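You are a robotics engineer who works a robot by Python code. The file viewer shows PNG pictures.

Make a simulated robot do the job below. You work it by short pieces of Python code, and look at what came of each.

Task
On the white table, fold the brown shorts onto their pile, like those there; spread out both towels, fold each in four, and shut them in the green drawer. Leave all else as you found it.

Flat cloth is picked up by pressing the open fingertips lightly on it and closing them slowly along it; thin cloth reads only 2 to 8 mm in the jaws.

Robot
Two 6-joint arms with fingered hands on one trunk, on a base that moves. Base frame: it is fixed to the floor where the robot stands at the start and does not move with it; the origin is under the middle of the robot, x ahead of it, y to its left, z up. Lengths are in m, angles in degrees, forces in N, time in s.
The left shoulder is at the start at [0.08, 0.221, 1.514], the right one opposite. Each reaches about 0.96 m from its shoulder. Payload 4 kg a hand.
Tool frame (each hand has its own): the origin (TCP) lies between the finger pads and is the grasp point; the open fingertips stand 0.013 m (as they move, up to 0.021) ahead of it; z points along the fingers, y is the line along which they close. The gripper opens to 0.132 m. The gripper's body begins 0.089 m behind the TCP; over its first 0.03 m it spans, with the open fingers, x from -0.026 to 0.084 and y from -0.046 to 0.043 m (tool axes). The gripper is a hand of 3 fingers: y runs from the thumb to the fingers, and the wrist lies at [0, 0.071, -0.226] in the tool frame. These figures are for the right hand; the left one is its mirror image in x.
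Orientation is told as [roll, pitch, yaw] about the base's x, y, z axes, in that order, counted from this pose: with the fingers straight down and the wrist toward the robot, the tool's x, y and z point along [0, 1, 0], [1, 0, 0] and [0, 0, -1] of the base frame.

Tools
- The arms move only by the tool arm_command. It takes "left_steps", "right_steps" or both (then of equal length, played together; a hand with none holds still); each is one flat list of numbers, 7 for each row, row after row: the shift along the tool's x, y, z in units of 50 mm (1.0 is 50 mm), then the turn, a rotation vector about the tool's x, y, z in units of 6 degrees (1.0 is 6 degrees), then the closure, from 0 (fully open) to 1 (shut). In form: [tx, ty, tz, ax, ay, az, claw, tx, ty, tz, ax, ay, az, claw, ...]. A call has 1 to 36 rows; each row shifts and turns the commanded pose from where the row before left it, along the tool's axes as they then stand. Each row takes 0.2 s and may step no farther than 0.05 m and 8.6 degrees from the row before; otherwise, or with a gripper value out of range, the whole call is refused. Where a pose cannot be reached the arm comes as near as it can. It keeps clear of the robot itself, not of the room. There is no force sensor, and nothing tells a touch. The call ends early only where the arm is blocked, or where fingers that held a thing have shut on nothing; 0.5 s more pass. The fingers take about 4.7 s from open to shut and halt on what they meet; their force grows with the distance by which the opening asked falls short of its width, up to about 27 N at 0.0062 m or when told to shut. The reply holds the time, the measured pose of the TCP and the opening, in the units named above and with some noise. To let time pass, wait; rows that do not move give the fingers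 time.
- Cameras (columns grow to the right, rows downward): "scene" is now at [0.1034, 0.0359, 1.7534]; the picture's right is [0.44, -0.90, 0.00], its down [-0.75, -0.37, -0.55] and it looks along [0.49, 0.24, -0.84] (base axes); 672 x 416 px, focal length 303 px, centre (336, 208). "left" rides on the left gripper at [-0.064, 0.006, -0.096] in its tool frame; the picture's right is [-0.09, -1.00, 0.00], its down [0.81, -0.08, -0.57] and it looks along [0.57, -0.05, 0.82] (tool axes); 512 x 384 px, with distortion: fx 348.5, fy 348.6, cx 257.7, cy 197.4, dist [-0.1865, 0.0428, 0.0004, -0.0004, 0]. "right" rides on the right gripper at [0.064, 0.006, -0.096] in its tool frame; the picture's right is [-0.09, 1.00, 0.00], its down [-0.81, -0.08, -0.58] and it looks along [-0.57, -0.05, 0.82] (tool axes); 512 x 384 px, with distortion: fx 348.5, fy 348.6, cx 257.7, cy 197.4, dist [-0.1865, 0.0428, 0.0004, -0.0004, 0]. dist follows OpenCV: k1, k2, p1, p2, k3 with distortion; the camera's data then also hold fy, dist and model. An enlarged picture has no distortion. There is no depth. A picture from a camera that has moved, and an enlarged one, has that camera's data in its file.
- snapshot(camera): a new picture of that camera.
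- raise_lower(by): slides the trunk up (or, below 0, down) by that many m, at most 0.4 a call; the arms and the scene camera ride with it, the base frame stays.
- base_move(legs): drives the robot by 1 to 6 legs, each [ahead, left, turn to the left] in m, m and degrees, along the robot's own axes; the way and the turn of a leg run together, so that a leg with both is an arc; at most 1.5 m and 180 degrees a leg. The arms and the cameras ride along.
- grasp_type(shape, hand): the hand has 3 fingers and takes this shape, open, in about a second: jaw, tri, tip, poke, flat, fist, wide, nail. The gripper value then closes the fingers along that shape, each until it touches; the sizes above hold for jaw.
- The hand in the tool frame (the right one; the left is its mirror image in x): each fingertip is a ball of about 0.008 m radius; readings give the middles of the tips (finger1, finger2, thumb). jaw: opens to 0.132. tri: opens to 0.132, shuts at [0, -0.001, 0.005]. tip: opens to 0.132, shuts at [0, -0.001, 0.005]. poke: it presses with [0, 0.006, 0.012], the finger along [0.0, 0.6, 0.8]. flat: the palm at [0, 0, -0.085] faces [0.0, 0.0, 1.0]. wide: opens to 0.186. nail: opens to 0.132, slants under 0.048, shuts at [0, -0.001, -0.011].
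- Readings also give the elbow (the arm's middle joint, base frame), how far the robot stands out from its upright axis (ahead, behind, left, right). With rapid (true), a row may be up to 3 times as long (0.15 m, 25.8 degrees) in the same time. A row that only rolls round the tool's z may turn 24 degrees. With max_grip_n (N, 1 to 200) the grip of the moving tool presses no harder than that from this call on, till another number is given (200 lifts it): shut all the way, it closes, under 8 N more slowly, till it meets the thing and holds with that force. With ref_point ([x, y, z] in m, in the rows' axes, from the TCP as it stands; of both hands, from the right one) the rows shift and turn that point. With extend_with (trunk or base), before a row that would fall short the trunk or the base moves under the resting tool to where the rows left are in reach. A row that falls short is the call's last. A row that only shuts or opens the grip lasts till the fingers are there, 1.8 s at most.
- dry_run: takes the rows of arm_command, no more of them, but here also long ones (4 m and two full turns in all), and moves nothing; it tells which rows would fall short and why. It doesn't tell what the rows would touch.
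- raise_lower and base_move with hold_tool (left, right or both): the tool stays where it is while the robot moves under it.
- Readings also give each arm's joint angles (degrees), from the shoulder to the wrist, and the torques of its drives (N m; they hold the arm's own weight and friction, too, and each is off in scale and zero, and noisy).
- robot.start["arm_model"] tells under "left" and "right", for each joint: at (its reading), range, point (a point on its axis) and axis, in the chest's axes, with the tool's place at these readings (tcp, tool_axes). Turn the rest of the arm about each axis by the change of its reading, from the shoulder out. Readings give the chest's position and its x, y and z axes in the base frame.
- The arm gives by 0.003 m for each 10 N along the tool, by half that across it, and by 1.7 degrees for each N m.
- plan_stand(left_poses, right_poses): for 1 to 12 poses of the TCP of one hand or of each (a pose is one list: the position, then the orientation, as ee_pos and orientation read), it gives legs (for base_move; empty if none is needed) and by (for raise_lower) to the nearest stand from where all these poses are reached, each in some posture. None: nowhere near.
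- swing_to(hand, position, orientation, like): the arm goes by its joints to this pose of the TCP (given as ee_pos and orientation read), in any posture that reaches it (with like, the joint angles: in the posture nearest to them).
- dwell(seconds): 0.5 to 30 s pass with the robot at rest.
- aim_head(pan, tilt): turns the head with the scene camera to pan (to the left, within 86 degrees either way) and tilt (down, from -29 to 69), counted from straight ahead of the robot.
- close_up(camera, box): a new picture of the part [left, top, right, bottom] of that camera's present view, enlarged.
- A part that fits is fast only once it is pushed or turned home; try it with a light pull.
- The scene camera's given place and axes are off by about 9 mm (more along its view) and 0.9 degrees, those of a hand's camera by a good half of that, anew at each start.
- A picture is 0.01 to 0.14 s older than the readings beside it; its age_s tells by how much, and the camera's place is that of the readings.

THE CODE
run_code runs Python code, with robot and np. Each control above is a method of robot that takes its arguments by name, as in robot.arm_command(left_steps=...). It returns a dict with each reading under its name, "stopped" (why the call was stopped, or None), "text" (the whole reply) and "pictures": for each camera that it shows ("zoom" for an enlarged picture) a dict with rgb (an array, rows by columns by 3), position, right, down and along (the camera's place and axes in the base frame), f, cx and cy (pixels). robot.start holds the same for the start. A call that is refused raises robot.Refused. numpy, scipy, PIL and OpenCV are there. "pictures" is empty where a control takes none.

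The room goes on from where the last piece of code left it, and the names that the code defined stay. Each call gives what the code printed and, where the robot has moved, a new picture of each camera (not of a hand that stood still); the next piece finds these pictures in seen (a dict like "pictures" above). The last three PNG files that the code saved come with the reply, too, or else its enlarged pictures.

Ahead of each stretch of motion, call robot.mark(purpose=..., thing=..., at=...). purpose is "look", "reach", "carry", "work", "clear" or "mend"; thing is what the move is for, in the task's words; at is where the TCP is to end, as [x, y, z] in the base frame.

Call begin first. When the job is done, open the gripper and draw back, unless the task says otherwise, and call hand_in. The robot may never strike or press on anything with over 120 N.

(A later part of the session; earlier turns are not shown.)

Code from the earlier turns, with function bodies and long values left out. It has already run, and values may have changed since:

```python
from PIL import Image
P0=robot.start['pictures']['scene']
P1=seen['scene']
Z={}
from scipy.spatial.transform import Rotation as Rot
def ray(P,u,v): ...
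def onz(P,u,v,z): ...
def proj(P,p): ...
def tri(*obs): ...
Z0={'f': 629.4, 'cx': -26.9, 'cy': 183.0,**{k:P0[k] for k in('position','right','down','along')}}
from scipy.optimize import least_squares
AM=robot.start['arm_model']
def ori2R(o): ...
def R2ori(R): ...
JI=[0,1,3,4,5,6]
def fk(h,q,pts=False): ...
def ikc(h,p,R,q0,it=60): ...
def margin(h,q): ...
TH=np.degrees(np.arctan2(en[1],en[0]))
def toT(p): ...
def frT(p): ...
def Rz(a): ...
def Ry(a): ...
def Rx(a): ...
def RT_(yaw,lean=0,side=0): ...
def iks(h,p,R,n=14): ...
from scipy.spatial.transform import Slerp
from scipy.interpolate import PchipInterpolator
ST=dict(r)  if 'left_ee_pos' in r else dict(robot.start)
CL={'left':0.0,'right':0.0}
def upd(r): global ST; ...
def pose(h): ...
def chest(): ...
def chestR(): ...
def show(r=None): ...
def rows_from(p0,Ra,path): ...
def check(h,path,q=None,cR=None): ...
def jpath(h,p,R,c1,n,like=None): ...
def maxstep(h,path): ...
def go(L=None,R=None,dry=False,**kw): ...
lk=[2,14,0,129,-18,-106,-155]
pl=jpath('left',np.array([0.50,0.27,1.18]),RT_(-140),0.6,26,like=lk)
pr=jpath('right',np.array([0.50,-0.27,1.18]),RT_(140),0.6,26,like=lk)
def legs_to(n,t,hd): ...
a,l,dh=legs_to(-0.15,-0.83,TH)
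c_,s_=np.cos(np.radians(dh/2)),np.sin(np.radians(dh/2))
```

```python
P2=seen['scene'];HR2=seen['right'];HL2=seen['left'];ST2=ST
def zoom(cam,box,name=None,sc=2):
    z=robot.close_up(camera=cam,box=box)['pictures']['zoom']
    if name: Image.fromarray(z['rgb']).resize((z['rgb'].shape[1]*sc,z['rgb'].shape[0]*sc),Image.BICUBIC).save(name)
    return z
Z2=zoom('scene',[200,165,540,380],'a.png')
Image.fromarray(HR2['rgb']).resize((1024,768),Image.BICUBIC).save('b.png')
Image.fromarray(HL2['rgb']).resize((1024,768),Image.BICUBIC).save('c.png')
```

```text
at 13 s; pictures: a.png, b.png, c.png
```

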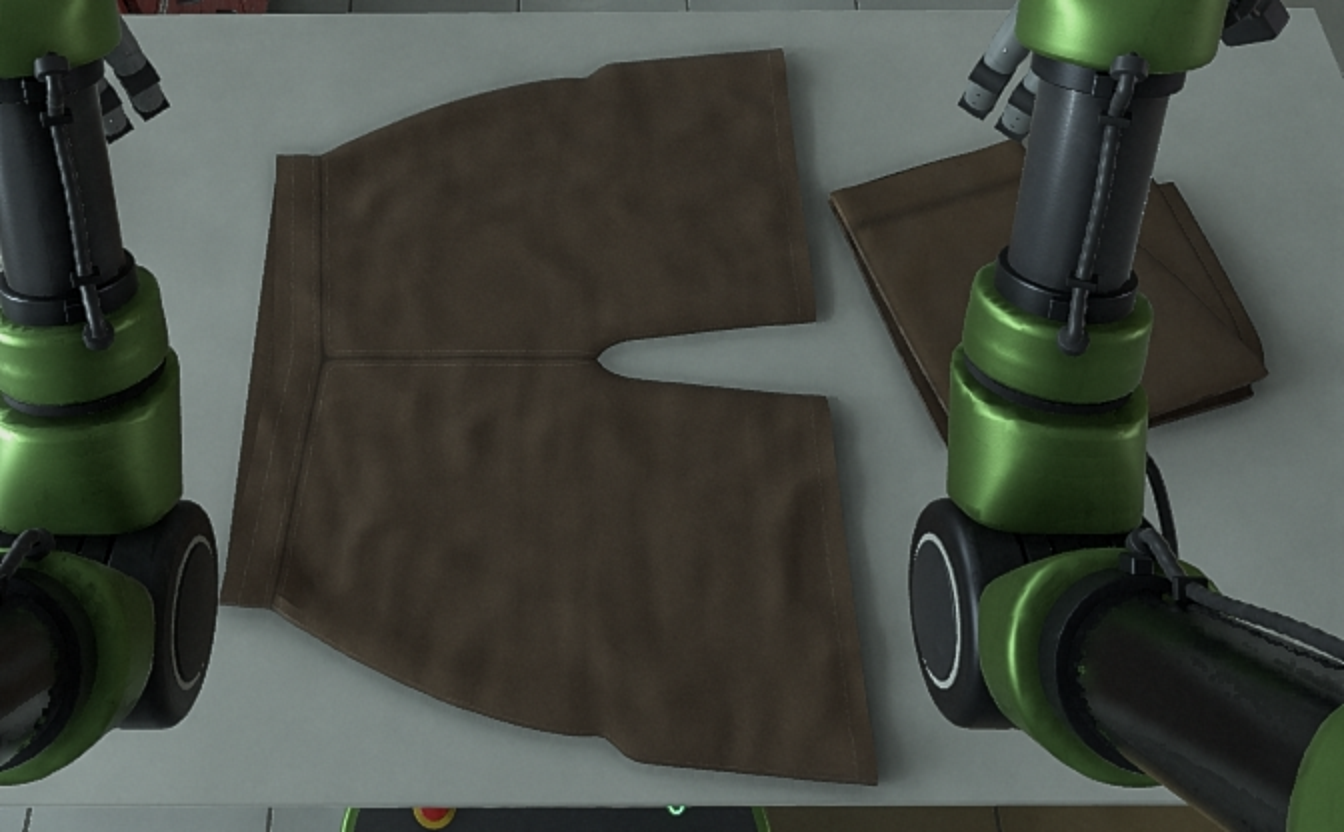

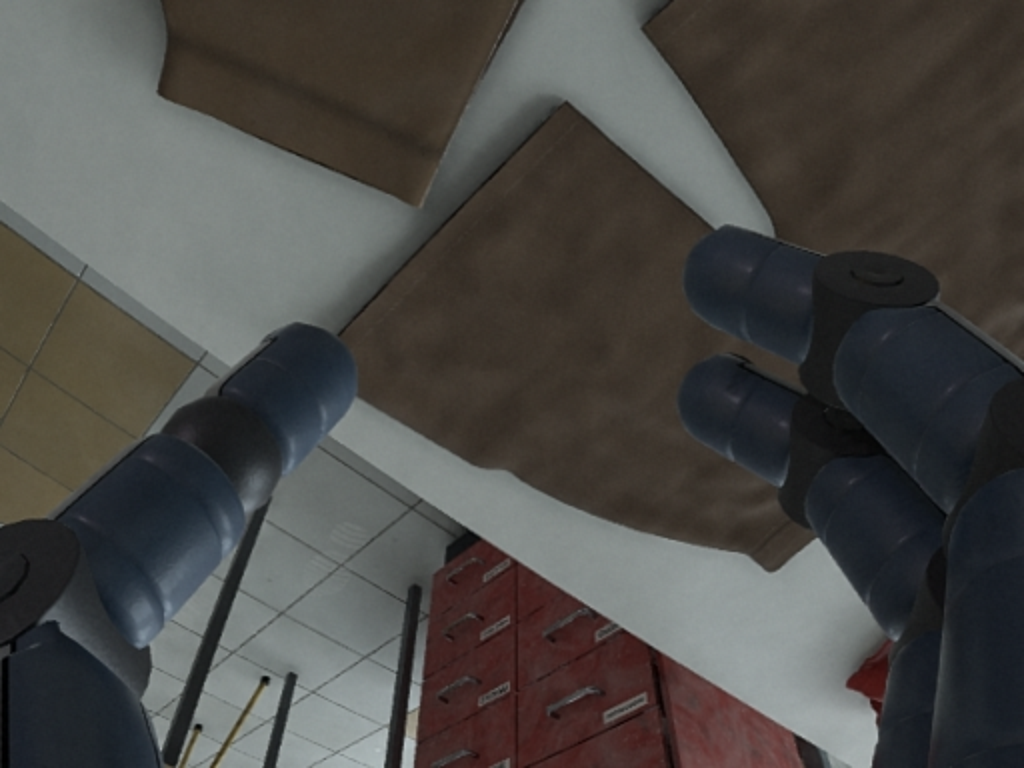

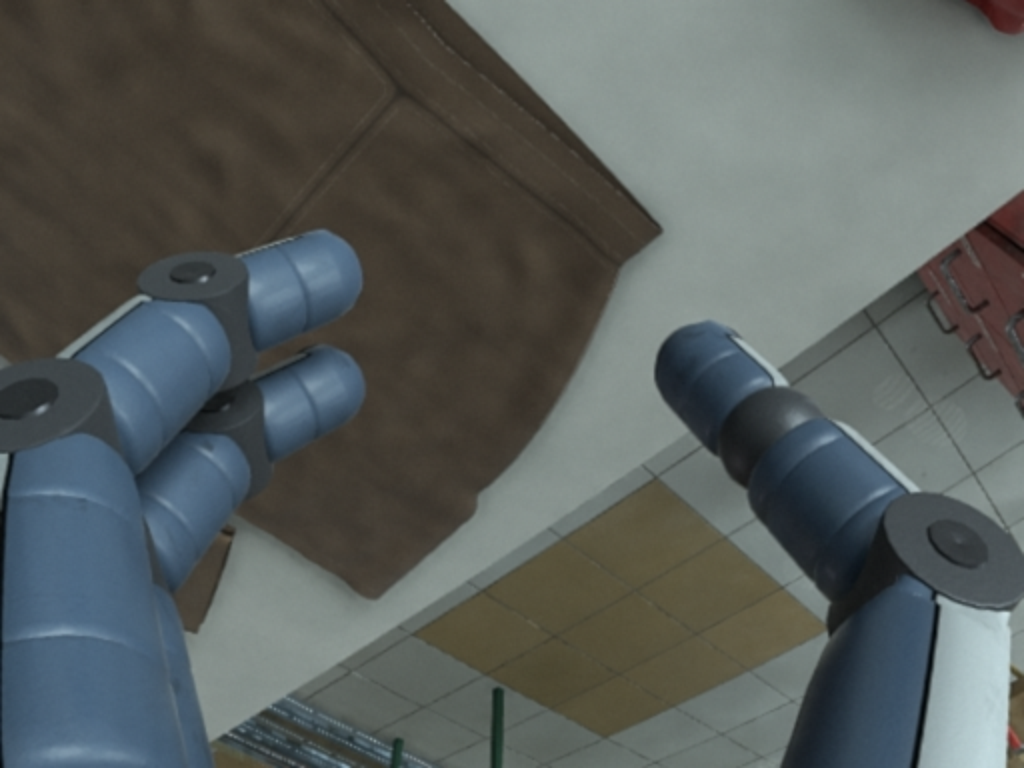

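```python
CAL={c:np.zeros(6) for c in('scene','left','right')}
def fix(P,cam,x=None):
    x=CAL[cam] if x is None else x
    A=np.array([P['right'],P['down'],P['along']]).T;u,s,vt=np.linalg.svd(A);A=u@vt
    A2=A@Rot.from_rotvec(x[3:]).as_matrix();Q=dict(P)
    Q['position']=np.array(P['position'])+A@x[:3];Q['right'],Q['down'],Q['along']=A2.T
    return Q
OBS=[]
def add(P,cam,d,sc=2,sig=0.7):
    for k,(u,v) in d.items(): OBS.append((P,cam,k,(u+.5)/sc-.5,(v+.5)/sc-.5,sig))
add(Z[1],'scene',dict(wf=(246,250),wn=(240,691),hfo=(852,80),hfi=(922,338),hni=(943,407),hno=(1041,750),crotch=(668,404),wmid=(334,443),pwc=(924,206),pwo=(1132,128),wb=(304,245)),sig=1)
add(Z0,'scene',dict(wf=(209,44),wn=(115,170),hfo=(467,114),hfi=(426,220),hni=(414,248),hno=(361,384),crotch=(310,178),wmid=(194,119),pwc=(463,175),pwo=(582,202)),sc=1,sig=1.5)
add(Z2,'scene',dict(wf=(277,155),wn=(222,605),hfo=(783,48),hfi=(816,321),hni=(828,397),hno=(878,785),crotch=(597,360),wmid=(325,359),pwc=(831,195),wb=(323,155)),sig=0.8)
add(HR2,'right',dict(wf=(772,573),hfi=(566,101),hni=(643,28),pwc=(418,207),pwo=(158,93),wb=(748,555)),sig=1)
add(HL2,'left',dict(wf=(662,231),hfo=(373,600),wmid=(401,93),wb=(620,268),pwc=(234,530),pwo=(196,633)),sig=1.2)
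add(P1,'scene',dict(cFL=(231,276),cFR=(897,203),cNL=(128,559)),sig=0.8)
add(P0,'scene',dict(cFL=(717,156),cNL=(536,315)),sig=0.8)
add(P2,'scene',dict(cFL=(124,169),cFR=(536,167)),sc=1,sig=0.8)
KN={}
for h,P,d in(('right',HR2,[(731,272),(718,398),(314,368)]),('left',HL2,[(318,274),(324,386),(700,366)])):
    p=np.array(ST2[h+'_ee_pos']);R=ori2R(ST2[h+'_orientation'])
    for i,(u,v) in enumerate(d):
        KN[h+str(i)]=p+R@np.array(ST2[h+'_fingertips'][i]);add(P,h,{h+str(i):(u,v)},sig=3)
        print(h,i,proj(P,KN[h+str(i)])*2,(u,v))
def bundle():
    names=sorted({o[2] for o in OBS}-set(KN));cams=list(CAL)
    x0=np.r_[np.zeros(18),np.concatenate([tri(*[(o[0],o[3],o[4]) for o in OBS if o[2]==k])[0] for k in names])]
    def f(x):
        c={k:x[6*i:6*i+6] for i,k in enumerate(cams)};pt={**KN,**{k:x[18+3*i:21+3*i] for i,k in enumerate(names)}}
        e=[(proj(fix(P,cam,c[cam]),pt[k])-[u,v])/s for P,cam,k,u,v,s in OBS]
        for k in cams:
            m=1 if k=='scene' else .55
            e+=[c[k][:3]/(np.array([.005,.005,.008])*m),c[k][3:]/(np.radians(.55)*m)]
        return np.concatenate(e)
    s=least_squares(f,x0,loss='soft_l1');cov=np.linalg.inv(s.jac.T@s.jac);sd=np.sqrt(np.diag(cov))
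    for i,k in enumerate(cams): CAL[k]=s.x[6*i:6*i+6];print(k,CAL[k][:3],np.degrees(CAL[k][3:]))
    out={}
    for i,k in enumerate(names): out[k]=s.x[18+3*i:21+3*i];print(k,toT(out[k]),sd[18+3*i:21+3*i])
    res=s.fun[:2*len(OBS)].reshape(-1,2);print('rms',np.sqrt((res**2).mean()),[(OBS[i][1],OBS[i][2],res[i].round(1)) for i in np.argsort(-np.abs(res).max(1))[:5]])
    return out
PT=bundle()
```

```text
right 0 [718.3324 272.88  ] (731, 272)
right 1 [705.3658 395.4438] (718, 398)
right 2 [319.1103 371.1102] (314, 368)
left 0 [313.4599 291.9076] (318, 274)
left 1 [319.8418 408.2193] (324, 386)
left 2 [719.8703 382.4677] (700, 366)
scene [-0.0053 -0.0006  0.0068] [ 0.2487 -0.4343 -0.0365]
left [ 0.0018  0.0026 -0.007 ] [-0.5338 -0.1924 -0.4607]
right [-0.0006 -0.0002  0.0048] [ 0.0007 -0.0146 -0.0787]
cFL [0.6968 0.015  0.7973] [0.0133 0.0087 0.0121]
cFR [ 0.6996 -1.5948  0.8027] [0.011  0.0138 0.0143]
cNL [0.0277 0.0478 0.7505] [0.0555 0.058  0.0781]
crotch [ 0.324  -0.8665  0.8096] [0.003  0.0018 0.0051]
hfi [ 0.3606 -1.0554  0.8059] [0.0018 0.0016 0.0038]
hfo [ 0.6406 -1.0535  0.8152] [0.0039 0.0026 0.0052]
hni [ 0.2931 -1.0562  0.8064] [0.0018 0.0016 0.0034]
hno [ 0.008  -1.0567  0.8126] [0.0015 0.0018 0.0039]
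pwc [ 0.4776 -1.0789  0.8211] [0.0023 0.0017 0.0042]
pwo [ 0.5313 -1.2549  0.8282] [0.0033 0.0029 0.0052]
wb [ 0.5224 -0.6171  0.8134] [0.0025 0.0017 0.0038]
wf [ 0.5201 -0.5756  0.8165] [0.0025 0.0017 0.0039]
wmid [ 0.3251 -0.6373  0.8106] [0.0021 0.0016 0.0035]
wn [ 0.1267 -0.5786  0.8164] [0.0021 0.0018 0.0043]
rms 0.5066751507805063 [('left', 'pwc', array([-0.5,  3.4])), ('scene', 'pwc', array([-0. , -1.1])), ('scene', 'cNL', array([ 0.2, -1.1])), ('scene', 'cFL', array([ 0.9, -0.1])), ('right', 'hni', array([-0.1, -0.9]))]
at 13 s; pictures: none, as the robot has not moved
```

```python
H=0.80
def RW(yaw,lean=0,side=0): return Rz(TH)@RT_(yaw,lean,side)   # orientation in table axes
def spline(h,wps,v=0.03,w=6.5,start=None,minrows=1,ease=True):
    """wps: (table xyz, R, closure); smooth path, at most v m and w deg a row"""
    p0,Ra=pose(h) if start is None else start[:2];c0=CL[h] if start is None else start[2]
    P=np.array([p0]+[frT(a[0]) for a in wps]);Rs=Rot.from_matrix([Ra]+[a[1] for a in wps]);C=np.array([c0]+[a[2] for a in wps])
    d=np.maximum.reduce([np.linalg.norm(np.diff(P,axis=0),axis=1)/v,np.degrees((Rs[:-1].inv()*Rs[1:]).magnitude())/w,np.abs(np.diff(C))/0.045,np.full(len(wps),1e-3)])
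    return P,Rs,C,d
def paths(L=None,R=None,v=0.03,w=6.5,starts={},minrows=1,ease=0.5):
    S={h:spline(h,x,v,w,starts.get(h)) for h,x in(('left',L),('right',R)) if x is not None}
    ds=[s[3] for s in S.values()]
    same=len({len(d) for d in ds})==1
    if same: ds=[np.max(ds,axis=0)]*len(ds)
    n=max(minrows,int(np.ceil(max(d.sum() for d in ds)*(1+0.5*ease))));out={}
    for (h,(P,Rs,C,_)),d in zip(S.items(),ds):
        u=np.r_[0,np.cumsum(d)]/d.sum();s=np.arange(1,n+1)/n;s=np.clip((1-ease)*s+ease*(3*s*s-2*s**3),0,u[-1])
        pp=PchipInterpolator(u,P)(s);rr=Slerp(u,Rs)(s).as_matrix();cc=np.interp(s,u,C)
        out[h]=list(zip(pp,rr,cc))
    return out.get('left'),out.get('right')
def cw(w): return 1-w/0.132
robot.mark(purpose='reach',thing='brown shorts',at=frT([0.36,-1.1,0.95]).tolist())
upd(robot.raise_lower(by=-0.23));show()
YAW=150
yR=np.array([np.cos(np.radians(YAW)),np.sin(np.radians(YAW)),0]);yL=yR*[1,-1,1]
thR=np.array([0.638,-1.025,0]);thL=np.array([0.524,-0.605,0])
gR=thR+0.028*yR;gL=thL+0.028*yL
pl,pr=paths([(gL+[0,0,0.865],RW(-YAW),cw(.04))],[(gR+[0,0,0.865],RW(YAW),cw(.04))])
go(pl,pr,dry=True)
print(check('right',[(frT(gR+[0,0,0.81]),RW(YAW),0)],q=[-3,45,0,49,-24,-62,-142]))
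```

```text
t 16.5 stopped None base [0.4862, -0.0954, -10.4] baseT [-0.141  -0.8306] chest z 1.2834
  left T [ 0.3587 -0.5625  0.9516] ori [0.2, 0.2, -150.3] w 0.053 q [0.4, 13.6, 0.0, 129.4, -25.6, -108.0, -155.9]
     tips [[-0.0116, 0.0338, 0.0051], [0.012, 0.0343, 0.0053], [-0.0007, -0.036, 0.0047]] tq [0.7, 13.72, -0.16, 4.99, -0.22, 0.51, 0.02]
  right T [ 0.3589 -1.1028  0.9512] ori [-0.1, -0.1, 129.3] w 0.0522 q [0.9, 13.7, 0.0, 129.2, -25.3, -108.0, -156.1]
     tips [[0.0121, 0.0344, 0.0052], [-0.0127, 0.0338, 0.0057], [-0.0002, -0.0347, 0.0043]] tq [-0.33, 12.41, -0.29, 5.75, -0.16, 0.58, 0.06]
left 12 {'err': np.float64(0.0002), 'margin': np.float64(8.5), 'maxstep': np.float64(3.4), 'elbow_z': np.float64(0.929), 'q': [-5.0, 24.0, 0.0, 96.0, -22.0, -85.0, -150.0]} [0.018 1.053]
right 12 {'err': np.float64(0.0), 'margin': np.float64(8.5), 'maxstep': np.float64(6.7), 'elbow_z': np.float64(0.931), 'q': [-7.0, 42.0, 0.0, 64.0, -24.0, -74.0, -143.0]} [0.029 1.061]
every row is in reach
left fingertips at the last pose, as now bent (base frame): [[1.119, -0.004, 0.86], [1.127, -0.027, 0.86], [1.189, 0.008, 0.861]]
right fingertips at the last pose, as now bent (base frame): [[1.162, -0.397, 0.86], [1.177, -0.378, 0.86], [1.222, -0.432, 0.861]]
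{'err': np.float64(0.0001), 'margin': np.float64(32.7), 'maxstep': np.float64(8.3), 'elbow_z': np.float64(1.025), 'q': [-7.0, 41.0, 0.0, 57.0, -25.0, -67.0, -139.0]}
at 17 s; pictures: scene, right, left
```

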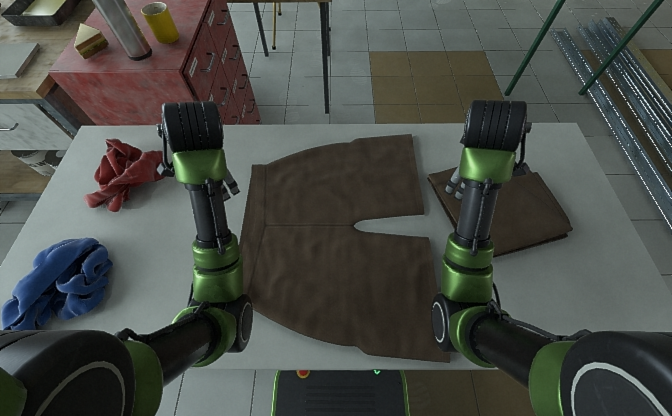

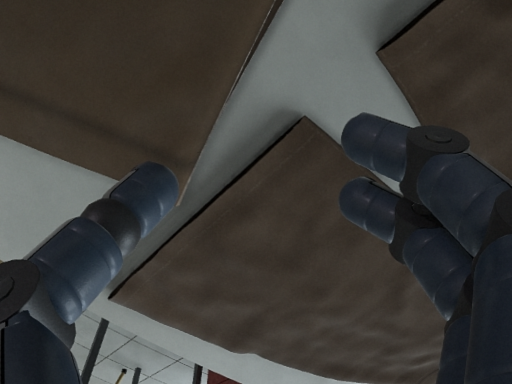

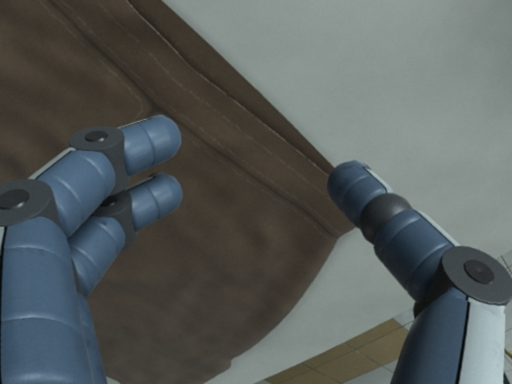

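```python
P3=seen['scene'];HR3=seen['right'];HL3=seen['left']
Z3=zoom('scene',[230,120,590,370])
robot.mark(purpose='reach',thing='brown shorts',at=frT(gR+[0,0,0.865]).tolist())
go(pl,pr);show()
HR4=ST['pictures']['right'];HL4=ST['pictures']['left']
def big(P,name,sc=2): Image.fromarray(P['rgb']).resize((P['rgb'].shape[1]*sc,P['rgb'].shape[0]*sc),Image.BICUBIC).save(name)
big(Z3,'a.png');big(HR4,'b.png');big(HL4,'c.png')
```

```text
t 19.5 stopped None base [0.4862, -0.0954, -10.4] baseT [-0.141  -0.8306] chest z 1.2835
  left T [ 0.4998 -0.6192  0.8645] ori [-0.3, 0.0, -160.5] w 0.039 q [-5.2, 23.2, 0.0, 96.8, -22.0, -85.8, -150.1]
     tips [[-0.0121, 0.0284, 0.0047], [0.0126, 0.0287, 0.0046], [0.0003, -0.0291, 0.0039]] tq [0.6, 20.06, -0.48, 6.39, -0.22, 0.45, -0.04]
  right T [ 0.6133 -1.0105  0.8652] ori [0.3, 0.1, 139.5] w 0.0412 q [-7.3, 41.4, 0.0, 66.0, -24.0, -74.9, -143.3]
     tips [[0.0115, 0.0279, 0.0048], [-0.0119, 0.0288, 0.0052], [-0.0005, -0.0287, 0.0036]] tq [0.26, 23.47, -0.06, 7.93, -0.2, 0.48, -0.02]
Traceback (most recent call last):
  File "code15", line 6, in <module>
    HR4=ST['pictures']['right'];HL4=ST['pictures']['left']
        ~~~~~~~~~~~~~~^^^^^^^^^
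KeyError: 'right'
at 20 s; pictures: scene, right, left, 021_zoom.png
```

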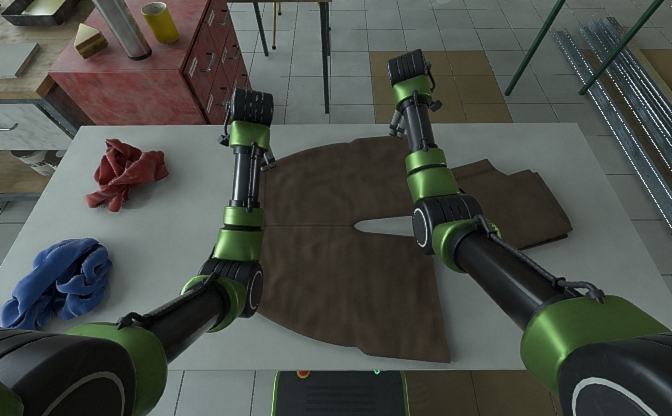

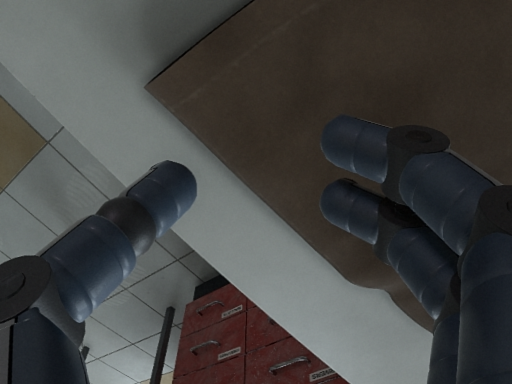

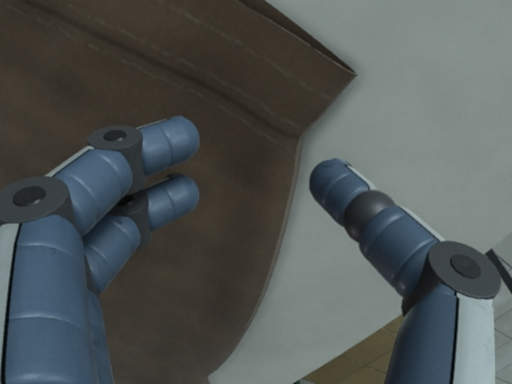

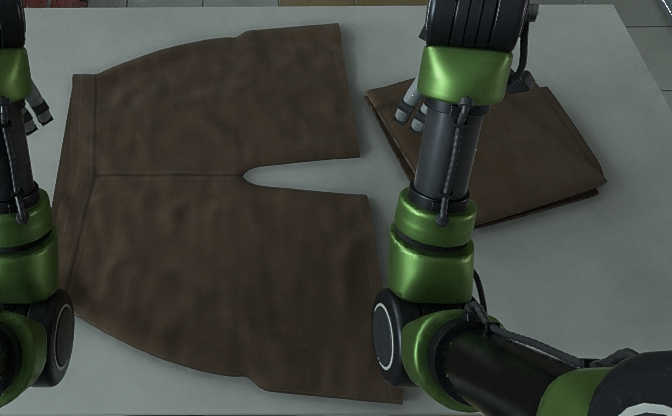

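```python
HR4=seen['right'];HL4=seen['left'];P4=seen['scene']
def big(P,name,sc=2): Image.fromarray(P['rgb']).resize((P['rgb'].shape[1]*sc,P['rgb'].shape[0]*sc),Image.BICUBIC).save(name)
add(HR4,'right',dict(hfo=(144.5,87)),sc=1,sig=1)
add(HL4,'left',dict(wf=(356,74),wb=(301,137)),sc=1,sig=1.5)
add(HR3,'right',dict(hfo=(108,298),hfi=(304,116),hni=(377,52),pwc=(178,205)),sc=1,sig=1)
add(HL3,'left',dict(wb=(336,238),wmid=(156,111)),sc=1,sig=1.5)
add(Z3,'scene',dict(wf=(73,73.5),wb=(96,73.5),hfo=(339,23),hfi=(359.5,157),hni=(368,195),crotch=(242,175.5),wmid=(95,175),hno=(403,403),pwc=(365,94),cFR=(613,4)),sc=1,sig=0.8)
add(P3,'scene',dict(cFL=(79.5,125),cFR=(577,122.5)),sc=1,sig=0.7)
OBS=[o for o in OBS if not(o[1]=='left' and o[2] in('pwc','pwo'))]
PT=bundle()
```

```text
scene [-0.0069 -0.0007  0.0067] [ 0.2592 -0.4413 -0.1087]
left [ 0.001   0.0034 -0.0068] [-0.248   0.1707 -0.2706]
right [-0.0006 -0.0006  0.0051] [-0.1555  0.0686 -0.0222]
cFL [0.6892 0.0116 0.8052] [0.0102 0.0075 0.0088]
cFR [ 0.7011 -1.5926  0.8034] [0.0076 0.0109 0.0093]
cNL [0.0333 0.0591 0.7388] [0.0551 0.0576 0.0776]
crotch [ 0.3251 -0.8647  0.8092] [0.0028 0.0014 0.0046]
hfi [ 0.3609 -1.0539  0.8057] [0.0011 0.0009 0.0021]
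hfo [ 0.6446 -1.0525  0.8115] [0.0012 0.0009 0.0021]
hni [ 0.2936 -1.0549  0.8073] [0.001  0.001  0.0019]
hno [ 0.0088 -1.0556  0.8126] [0.0012 0.0014 0.0032]
pwc [ 0.4761 -1.0764  0.8237] [0.0017 0.001  0.0025]
pwo [ 0.5312 -1.2528  0.8293] [0.004  0.0028 0.0049]
wb [ 0.5231 -0.6135  0.8124] [0.0012 0.0012 0.0021]
wf [ 0.5212 -0.5731  0.8158] [0.0015 0.001  0.0026]
wmid [ 0.3263 -0.6351  0.8096] [0.0012 0.0011 0.0021]
wn [ 0.1266 -0.5772  0.8164] [0.002  0.0015 0.0038]
rms 0.5667791288917368 [('scene', 'pwc', array([ 1.4, -2.5])), ('left', 'wb', array([ 1.9, -0. ])), ('left', 'wb', array([-0.2,  1.6])), ('scene', 'wb', array([-1.4,  0.3])), ('scene', 'cFL', array([ 1.3, -0.5]))]
at 20 s; pictures: none, as the robot has not moved
```

```python
thR=np.array([0.641,-1.025,0]);thL=np.array([0.523,-0.598,0])
gR=thR+0.028*yR;gL=thL+0.028*yL
def brief(hs=('left','right')):
    for h in hs:
        tq=ST[h+'_joint torques'];print(h[0],toT(ST[h+'_ee_pos']),ST[h+'_orientation'],'w',ST[h+'_grip_width'],'tq',tq[1],tq[3],tq[5],'tipz',[t[2] for t in ST[h+'_fingertips']],'tipy',[t[1] for t in ST[h+'_fingertips']])
robot.mark(purpose='reach',thing='brown shorts',at=frT(gR+[0,0,0.815]).tolist())
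for z in (0.825,0.819,0.815):
    go(*paths([(gL+[0,0,z],RW(-YAW),cw(.04))],[(gR+[0,0,z],RW(YAW),cw(.04))],v=0.012));print(z);brief()
```

```text
0.825
l [ 0.4985 -0.6123  0.825 ] [0.4, 0.1, -160.6] w 0.039 tq 17.84 6.71 0.44 tipz [0.0047, 0.0046, 0.0039] tipy [0.0284, 0.0287, -0.0291]
r [ 0.6169 -1.011   0.8251] [-0.3, 0.1, 139.5] w 0.0412 tq 22.88 7.94 0.48 tipz [0.0048, 0.0052, 0.0036] tipy [0.0279, 0.0288, -0.0287]
0.819
l [ 0.4983 -0.6121  0.8189] [-0.3, -0.1, -160.5] w 0.039 tq 18.88 6.57 0.37 tipz [0.0047, 0.0046, 0.0039] tipy [0.0284, 0.0287, -0.0291]
r [ 0.6174 -1.011   0.8193] [0.0, -0.4, 139.5] w 0.0412 tq 22.88 7.44 0.33 tipz [0.0048, 0.0052, 0.0036] tipy [0.0279, 0.0288, -0.0287]
0.815
l [ 0.4988 -0.6119  0.8165] [0.3, 0.0, -160.1] w 0.0392 tq 17.19 5.12 0.41 tipz [0.0047, 0.0046, 0.0039] tipy [0.0284, 0.0287, -0.0291]
r [ 0.6161 -1.0107  0.8161] [0.1, 0.3, 139.5] w 0.0412 tq 20.68 6.7 0.27 tipz [0.0048, 0.0052, 0.0036] tipy [0.0279, 0.0288, -0.0287]
at 22 s; pictures: scene, right, left
```

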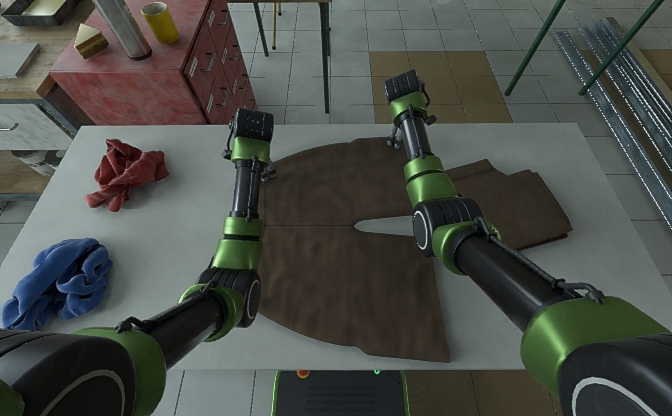

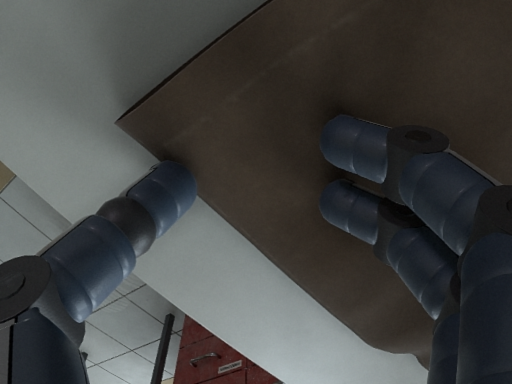

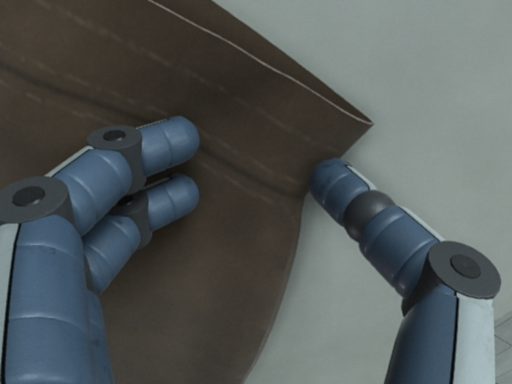

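```python
def pinch_path(h,z,w0=None,shift=0.5,step=0.0045,hold=2):
    p,R=pose(h);w0=w0 or 0.132*(1-CL[h]);n=int(np.ceil(w0/step));out=[]
    y=R[:,1].copy();y[2]=0
    for k in range(1,n+1):
        q=p+y*shift*(w0-0.005)*k/n;q[2]=z;out.append((q,R,cw(w0*(1-k/n))))
    return out+[out[-1]]*hold
robot.mark(purpose='work',thing='brown shorts',at=frT(gR+0.018*yR+[0,0,0.815]).tolist())
go(pinch_path('left',0.8145),pinch_path('right',0.8145));brief()
big(robot.snapshot(camera='right')['pictures']['right'],'a.png',1);big(robot.snapshot(camera='left')['pictures']['left'],'b.png',1)
GL,GR=toT(pose('left')[0]),toT(pose('right')[0])
go(*paths([(GL+[-0.008,0,0.05],RW(-YAW),1)],[(GR+[-0.008,0,0.05],RW(YAW),1)],v=0.015));brief()
```

```text
l [ 0.4847 -0.6203  0.8137] [0.3, 0.1, -160.1] w 0.0044 tq 16.05 5.66 -0.05 tipz [0.0016, 0.0018, -0.0008] tipy [0.0042, 0.0027, -0.0003]
r [ 0.6017 -1.0026  0.8148] [0.1, 0.5, 139.5] w 0.009 tq 19.29 5.98 -0.05 tipz [0.0027, 0.003, -0.0002] tipy [0.0066, 0.0081, -0.0061]
l [ 0.4764 -0.6205  0.8632] [-0.2, -0.2, -160.6] w 0.0016 tq 18.94 6.88 0.23 tipz [0.0024, 0.0018, -0.0017] tipy [0.0025, 0.0027, -0.0008]
r [ 0.5931 -1.0026  0.8632] [0.0, -0.4, 139.5] w 0.0084 tq 22.31 7.78 0.35 tipz [0.0027, 0.0031, -0.0001] tipy [0.0066, 0.007, -0.0051]
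at 27 s; pictures: scene, right, left, a.png, b.png
```

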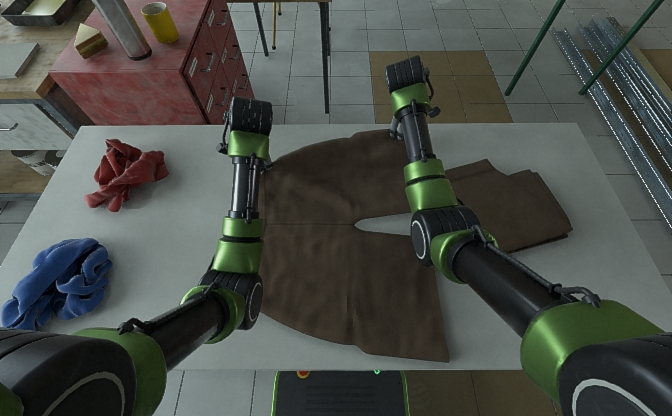

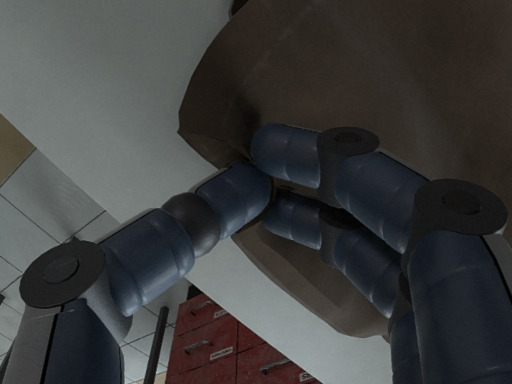

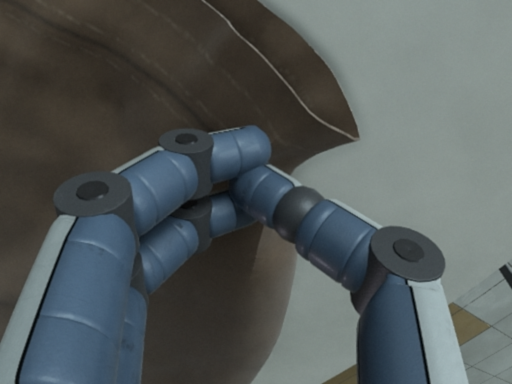

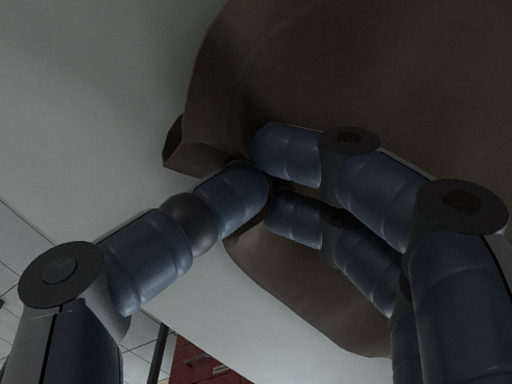

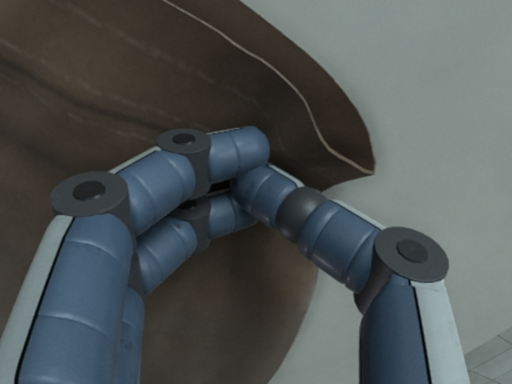

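```python
zoom('left',[150,90,390,290],'a.png',1);zoom('scene',[220,110,470,260],'b.png',2)
NF=0.326
pl,pr=paths([([0.44,GL[1],0.915],RW(-YAW),1),([0.38,GL[1],0.935],RW(-YAW),1)],[([0.53,GR[1],0.955],RW(YAW),1),([0.43,GR[1],1.0],RW(YAW),1)],v=0.025)
go(pl,pr,dry=True)
```

```text
left 12 {'err': np.float64(0.0002), 'margin': np.float64(11.4), 'maxstep': np.float64(2.5), 'elbow_z': np.float64(0.929), 'q': [-7.0, 14.0, 0.0, 125.0, -23.0, -104.0, -156.0]} [0.012 0.065]
right 12 {'err': np.float64(0.0001), 'margin': np.float64(4.9), 'maxstep': np.float64(4.5), 'elbow_z': np.float64(0.969), 'q': [-11.0, 28.0, 0.0, 117.0, -27.0, -110.0, -156.0]} [0.022 0.083]
every row is in reach
left fingertips at the last pose, as now bent (base frame): [[1.03, 0.027, 0.932], [1.038, 0.005, 0.933], [1.037, 0.017, 0.936]]
right fingertips at the last pose, as now bent (base frame): [[1.003, -0.374, 0.996], [1.019, -0.355, 0.996], [1.02, -0.372, 0.999]]
at 27 s; pictures: scene, a.png, b.png
```

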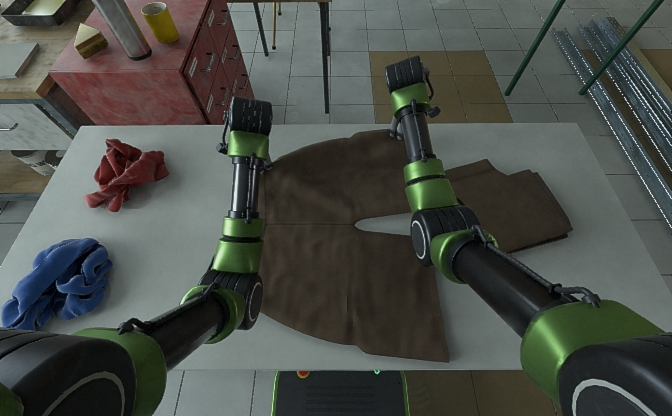

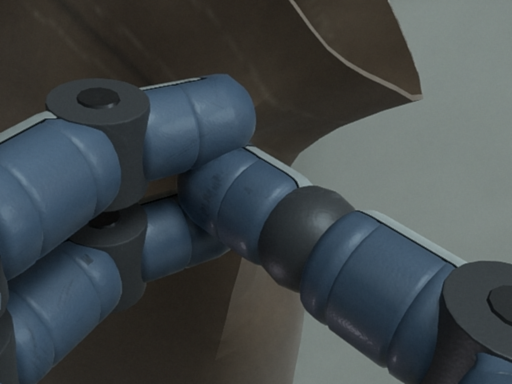

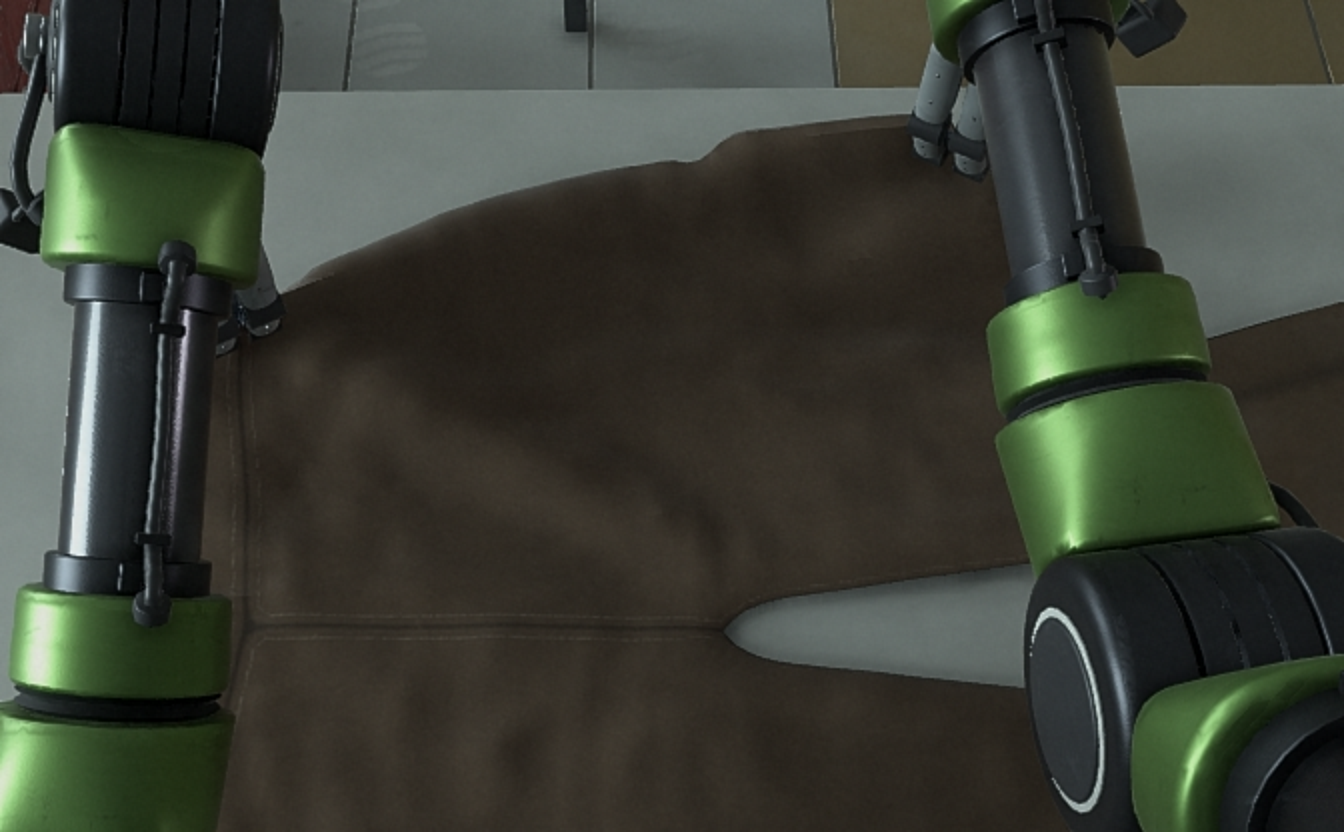

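```python
def arc(h,angs,r,t,yaw,lean=None):
    return [([NF+r*np.cos(np.radians(a)),t,0.815+r*np.sin(np.radians(a))],RW(yaw,0 if lean is None else lean[i]),1) for i,a in enumerate(angs)]
rL,rR=0.15,0.262
robot.mark(purpose='work',thing='brown shorts',at=frT([0.47,GR[1],1.03]).tolist())
pl,pr=paths(arc('left',[38,56],rL,GL[1],-YAW),arc('right',[35,56],rR,GR[1],YAW),v=0.025)
print(check('left',pl),check('right',pr))
go(pl,pr);brief()
upd(robot.base_move(legs=[[-0.2,0,0]],hold_tool='both'));show()
```

```text
{'err': np.float64(0.0002), 'margin': np.float64(12.6), 'maxstep': np.float64(2.1), 'elbow_z': np.float64(0.938), 'q': [-6.0, 18.0, 0.0, 120.0, -23.0, -102.0, -156.0]} {'err': np.float64(0.0001), 'margin': np.float64(5.1), 'maxstep': np.float64(4.2), 'elbow_z': np.float64(1.001), 'q': [-10.0, 36.0, 0.0, 109.0, -26.0, -110.0, -157.0]}
l [ 0.4101 -0.6199  0.9387] [-0.1, -0.2, -160.6] w 0.0016 tq 16.61 5.27 0.38 tipz [0.0024, 0.0018, -0.0017] tipy [0.0025, 0.0027, -0.0008]
r [ 0.4723 -1.0026  1.0305] [-0.3, 0.2, 139.6] w 0.0084 tq 20.08 5.33 0.46 tipz [0.0027, 0.0031, -0.0001] tipy [0.0066, 0.007, -0.0051]
t 34.7 stopped None base [0.2898, -0.0602, -10.0] baseT [-0.3405 -0.8316] chest z 1.2835
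  left T [ 0.41   -0.6167  0.9381] ori [0.1, 0.1, -160.2] w 0.0016 q [-4.3, 43.6, 0.0, 74.6, -21.4, -83.5, -150.0]
     tips [[-0.0118, 0.0025, 0.0024], [0.0125, 0.0027, 0.0018], [-0.0005, -0.0008, -0.0017]] tq [1.03, 25.87, 0.06, 7.15, -0.47, 0.28, -0.07]
  right T [ 0.4751 -0.999   1.0306] ori [-0.3, 0.1, 139.9] w 0.0084 q [-7.2, 61.9, 0.0, 54.8, -22.9, -82.9, -146.9]
     tips [[0.0113, 0.0066, 0.0027], [-0.0109, 0.007, 0.0031], [0.0002, -0.0051, -0.0001]] tq [-0.23, 27.54, -0.01, 7.9, -0.41, 0.57, 0.07]
at 35 s; pictures: scene, right, left
```

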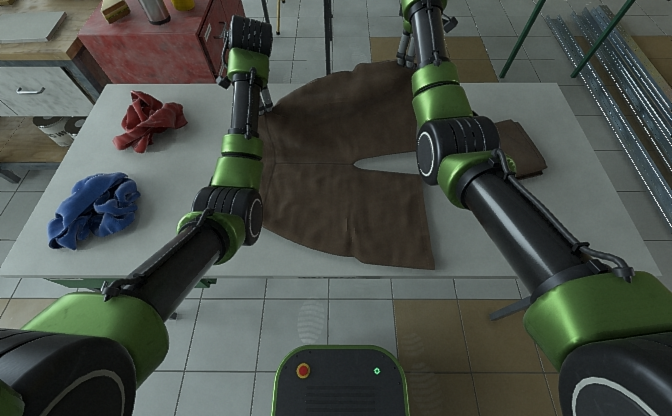

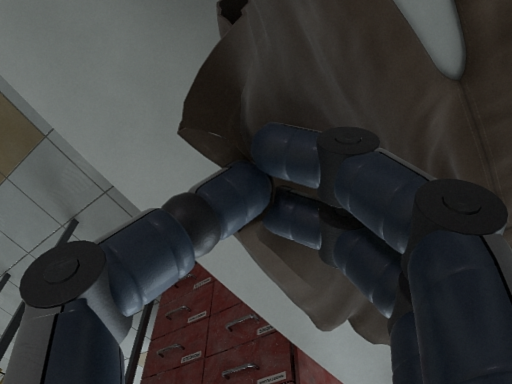

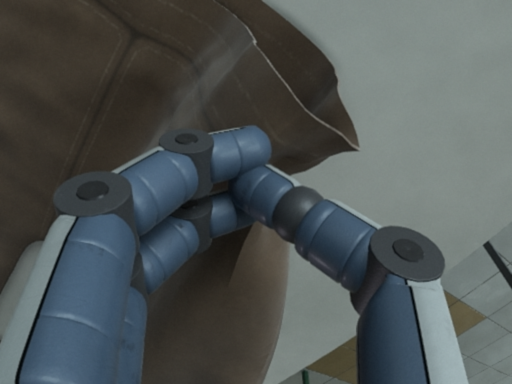

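```python
for ln in (30,40,50):
    angs=[75,95,115,135,155];le=[ln*k for k in(.2,.45,.7,.9,1)]
    pl,pr=paths(arc('left',angs,0.148,GL[1],-YAW,le),arc('right',angs,0.255,GR[1],YAW,le),v=0.03)
    print(ln);go(pl,pr,dry=True)
    print(check('right',pr+[(frT([0.06,GR[1],0.835]),RW(YAW,ln),1)]))
```

```text
30
left 19 {'err': np.float64(0.0001), 'margin': np.float64(17.0), 'maxstep': np.float64(5.3), 'elbow_z': np.float64(0.907), 'q': [-9.0, -10.0, 0.0, 130.0, -32.0, -59.0, -135.0]} [0.017 2.466]
right 19 {'err': np.float64(0.0042), 'margin': np.float64(0.0), 'maxstep': np.float64(8.2), 'elbow_z': np.float64(0.906), 'q': [-25.0, -20.0, 0.0, 146.0, -44.0, -72.0, -127.0]} [0.03  2.466]
right hand would fall short: row 16 (row 16: joint 3 at its end (1 is at the shoulder); short by 0.022 m and 1.0 degrees; another posture of the arm reaches the last pose; with extend_with the robot looks for a place from which the rows are in reach)
left fingertips at the last pose, as now bent (base frame): [[0.848, 0.061, 0.871], [0.853, 0.039, 0.878], [0.851, 0.051, 0.879]]
right fingertips at the last pose, as now bent (base frame): [[0.676, -0.313, 0.914], [0.69, -0.294, 0.92], [0.69, -0.311, 0.925]]
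{'err': np.float64(0.0042), 'margin': np.float64(0.0), 'maxstep': np.float64(19.5), 'elbow_z': np.float64(0.906), 'q': [-29.0, -32.0, 0.0, 137.0, -53.0, -62.0, -108.0]}
40
left 19 {'err': np.float64(0.0001), 'margin': np.float64(16.5), 'maxstep': np.float64(5.6), 'elbow_z': np.float64(0.907), 'q': [-10.0, -16.0, 0.0, 129.0, -41.0, -46.0, -122.0]} [0.017 3.288]
right 19 {'err': np.float64(0.0087), 'margin': np.float64(0.0), 'maxstep': np.float64(8.6), 'elbow_z': np.float64(0.906), 'q': [-28.0, -28.0, 0.0, 145.0, -55.0, -61.0, -112.0]} [0.03  3.288]
right hand would fall short: row 14, 15 (row 14: joint 3 at its end (1 is at the shoulder); short by 0.005 m and 0.0 degrees; another posture of the arm reaches the last pose; with extend_with the robot looks for a place from which the rows are in reach)
left fingertips at the last pose, as now bent (base frame): [[0.849, 0.061, 0.87], [0.853, 0.039, 0.879], [0.851, 0.051, 0.879]]
right fingertips at the last pose, as now bent (base frame): [[0.678, -0.313, 0.913], [0.691, -0.294, 0.92], [0.689, -0.31, 0.925]]
{'err': np.float64(0.0087), 'margin': np.float64(0.0), 'maxstep': np.float64(23.1), 'elbow_z': np.float64(0.906), 'q': [-34.0, -36.0, 0.0, 134.0, -69.0, -57.0, -89.0]}
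50
left 19 {'err': np.float64(0.0), 'margin': np.float64(17.1), 'maxstep': np.float64(5.9), 'elbow_z': np.float64(0.907), 'q': [-11.0, -21.0, 0.0, 126.0, -58.0, -35.0, -102.0]} [0.017 4.11 ]
right 19 {'err': np.float64(0.0023), 'margin': np.float64(0.0), 'maxstep': np.float64(8.9), 'elbow_z': np.float64(0.906), 'q': [-31.0, -33.0, 0.0, 142.0, -71.0, -54.0, -93.0]} [0.03 4.11]
right hand would fall short: row 14 (row 14: joint 3 at its end (1 is at the shoulder); short by 0.009 m and 1.0 degrees; another posture of the arm reaches the last pose; with extend_with the robot looks for a place from which the rows are in reach)
left fingertips at the last pose, as now bent (base frame): [[0.85, 0.061, 0.869], [0.853, 0.039, 0.879], [0.851, 0.051, 0.878]]
right fingertips at the last pose, as now bent (base frame): [[0.68, -0.313, 0.912], [0.691, -0.294, 0.921], [0.689, -0.31, 0.926]]
{'err': np.float64(0.0023), 'margin': np.float64(0.0), 'maxstep': np.float64(23.1), 'elbow_z': np.float64(0.906), 'q': [-39.0, -39.0, 0.0, 130.0, -85.0, -58.0, -70.0]}
at 35 s; pictures: scene
```

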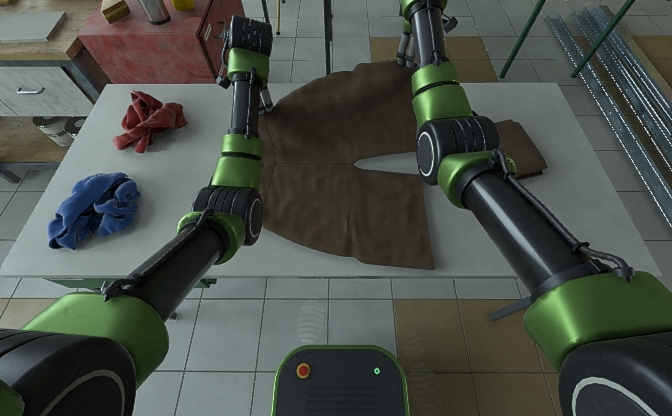

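```python
robot.mark(purpose='work',thing='brown shorts',at=frT([0.09,GR[1],0.9]).tolist())
go(*paths([([0.385,GL[1],0.947],RW(-YAW,15),1)],[([0.385,GR[1],1.06],RW(YAW,15),1)],v=0.03))
upd(robot.base_move(legs=[[-0.12,0,0]]));brief()
angs=[135,158];le=[35,50]
pl,pr=paths(arc('left',angs,0.148,GL[1],-YAW,le),arc('right',angs,0.257,GR[1],YAW,le),v=0.03)
cl,cr=check('left',pl),check('right',pr);print(cl,cr)
if cl['err']<0.001 and cr['err']<0.001: go(pl,pr);brief()
zoom('scene',[220,60,500,250],'a.png',2)
```

```text
l [ 0.2638 -0.6223  0.9476] [7.7, 13.1, -159.6] w 0.0016 tq 21.57 6.71 0.55 tipz [0.0028, 0.0018, -0.0017] tipy [0.0036, 0.0027, -0.0008]
r [ 0.2625 -1.0044  1.0606] [-7.8, 12.8, 138.5] w 0.0082 tq 21.55 6.74 0.7 tipz [0.0027, 0.0031, -0.0001] tipy [0.0066, 0.007, -0.0051]
{'err': np.float64(0.0), 'margin': np.float64(25.6), 'maxstep': np.float64(7.6), 'elbow_z': np.float64(0.907), 'q': [-7.0, -3.0, 0.0, 109.0, -53.0, -33.0, -107.0]} {'err': np.float64(0.0001), 'margin': np.float64(15.7), 'maxstep': np.float64(8.9), 'elbow_z': np.float64(0.907), 'q': [-19.0, -15.0, 0.0, 128.0, -59.0, -45.0, -105.0]}
l [ 0.189  -0.6205  0.8708] [30.6, 41.4, -148.6] w 0.0014 tq 10.65 7.11 0.59 tipz [0.0028, 0.0018, -0.0012] tipy [0.0036, 0.0027, 0.0004]
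r [ 0.0878 -1.0021  0.9108] [-30.7, 41.4, 127.9] w 0.0082 tq 4.43 7.98 0.7 tipz [0.0027, 0.0031, -0.0002] tipy [0.0066, 0.007, -0.0036]
at 41 s; pictures: scene, right, left, a.png
```

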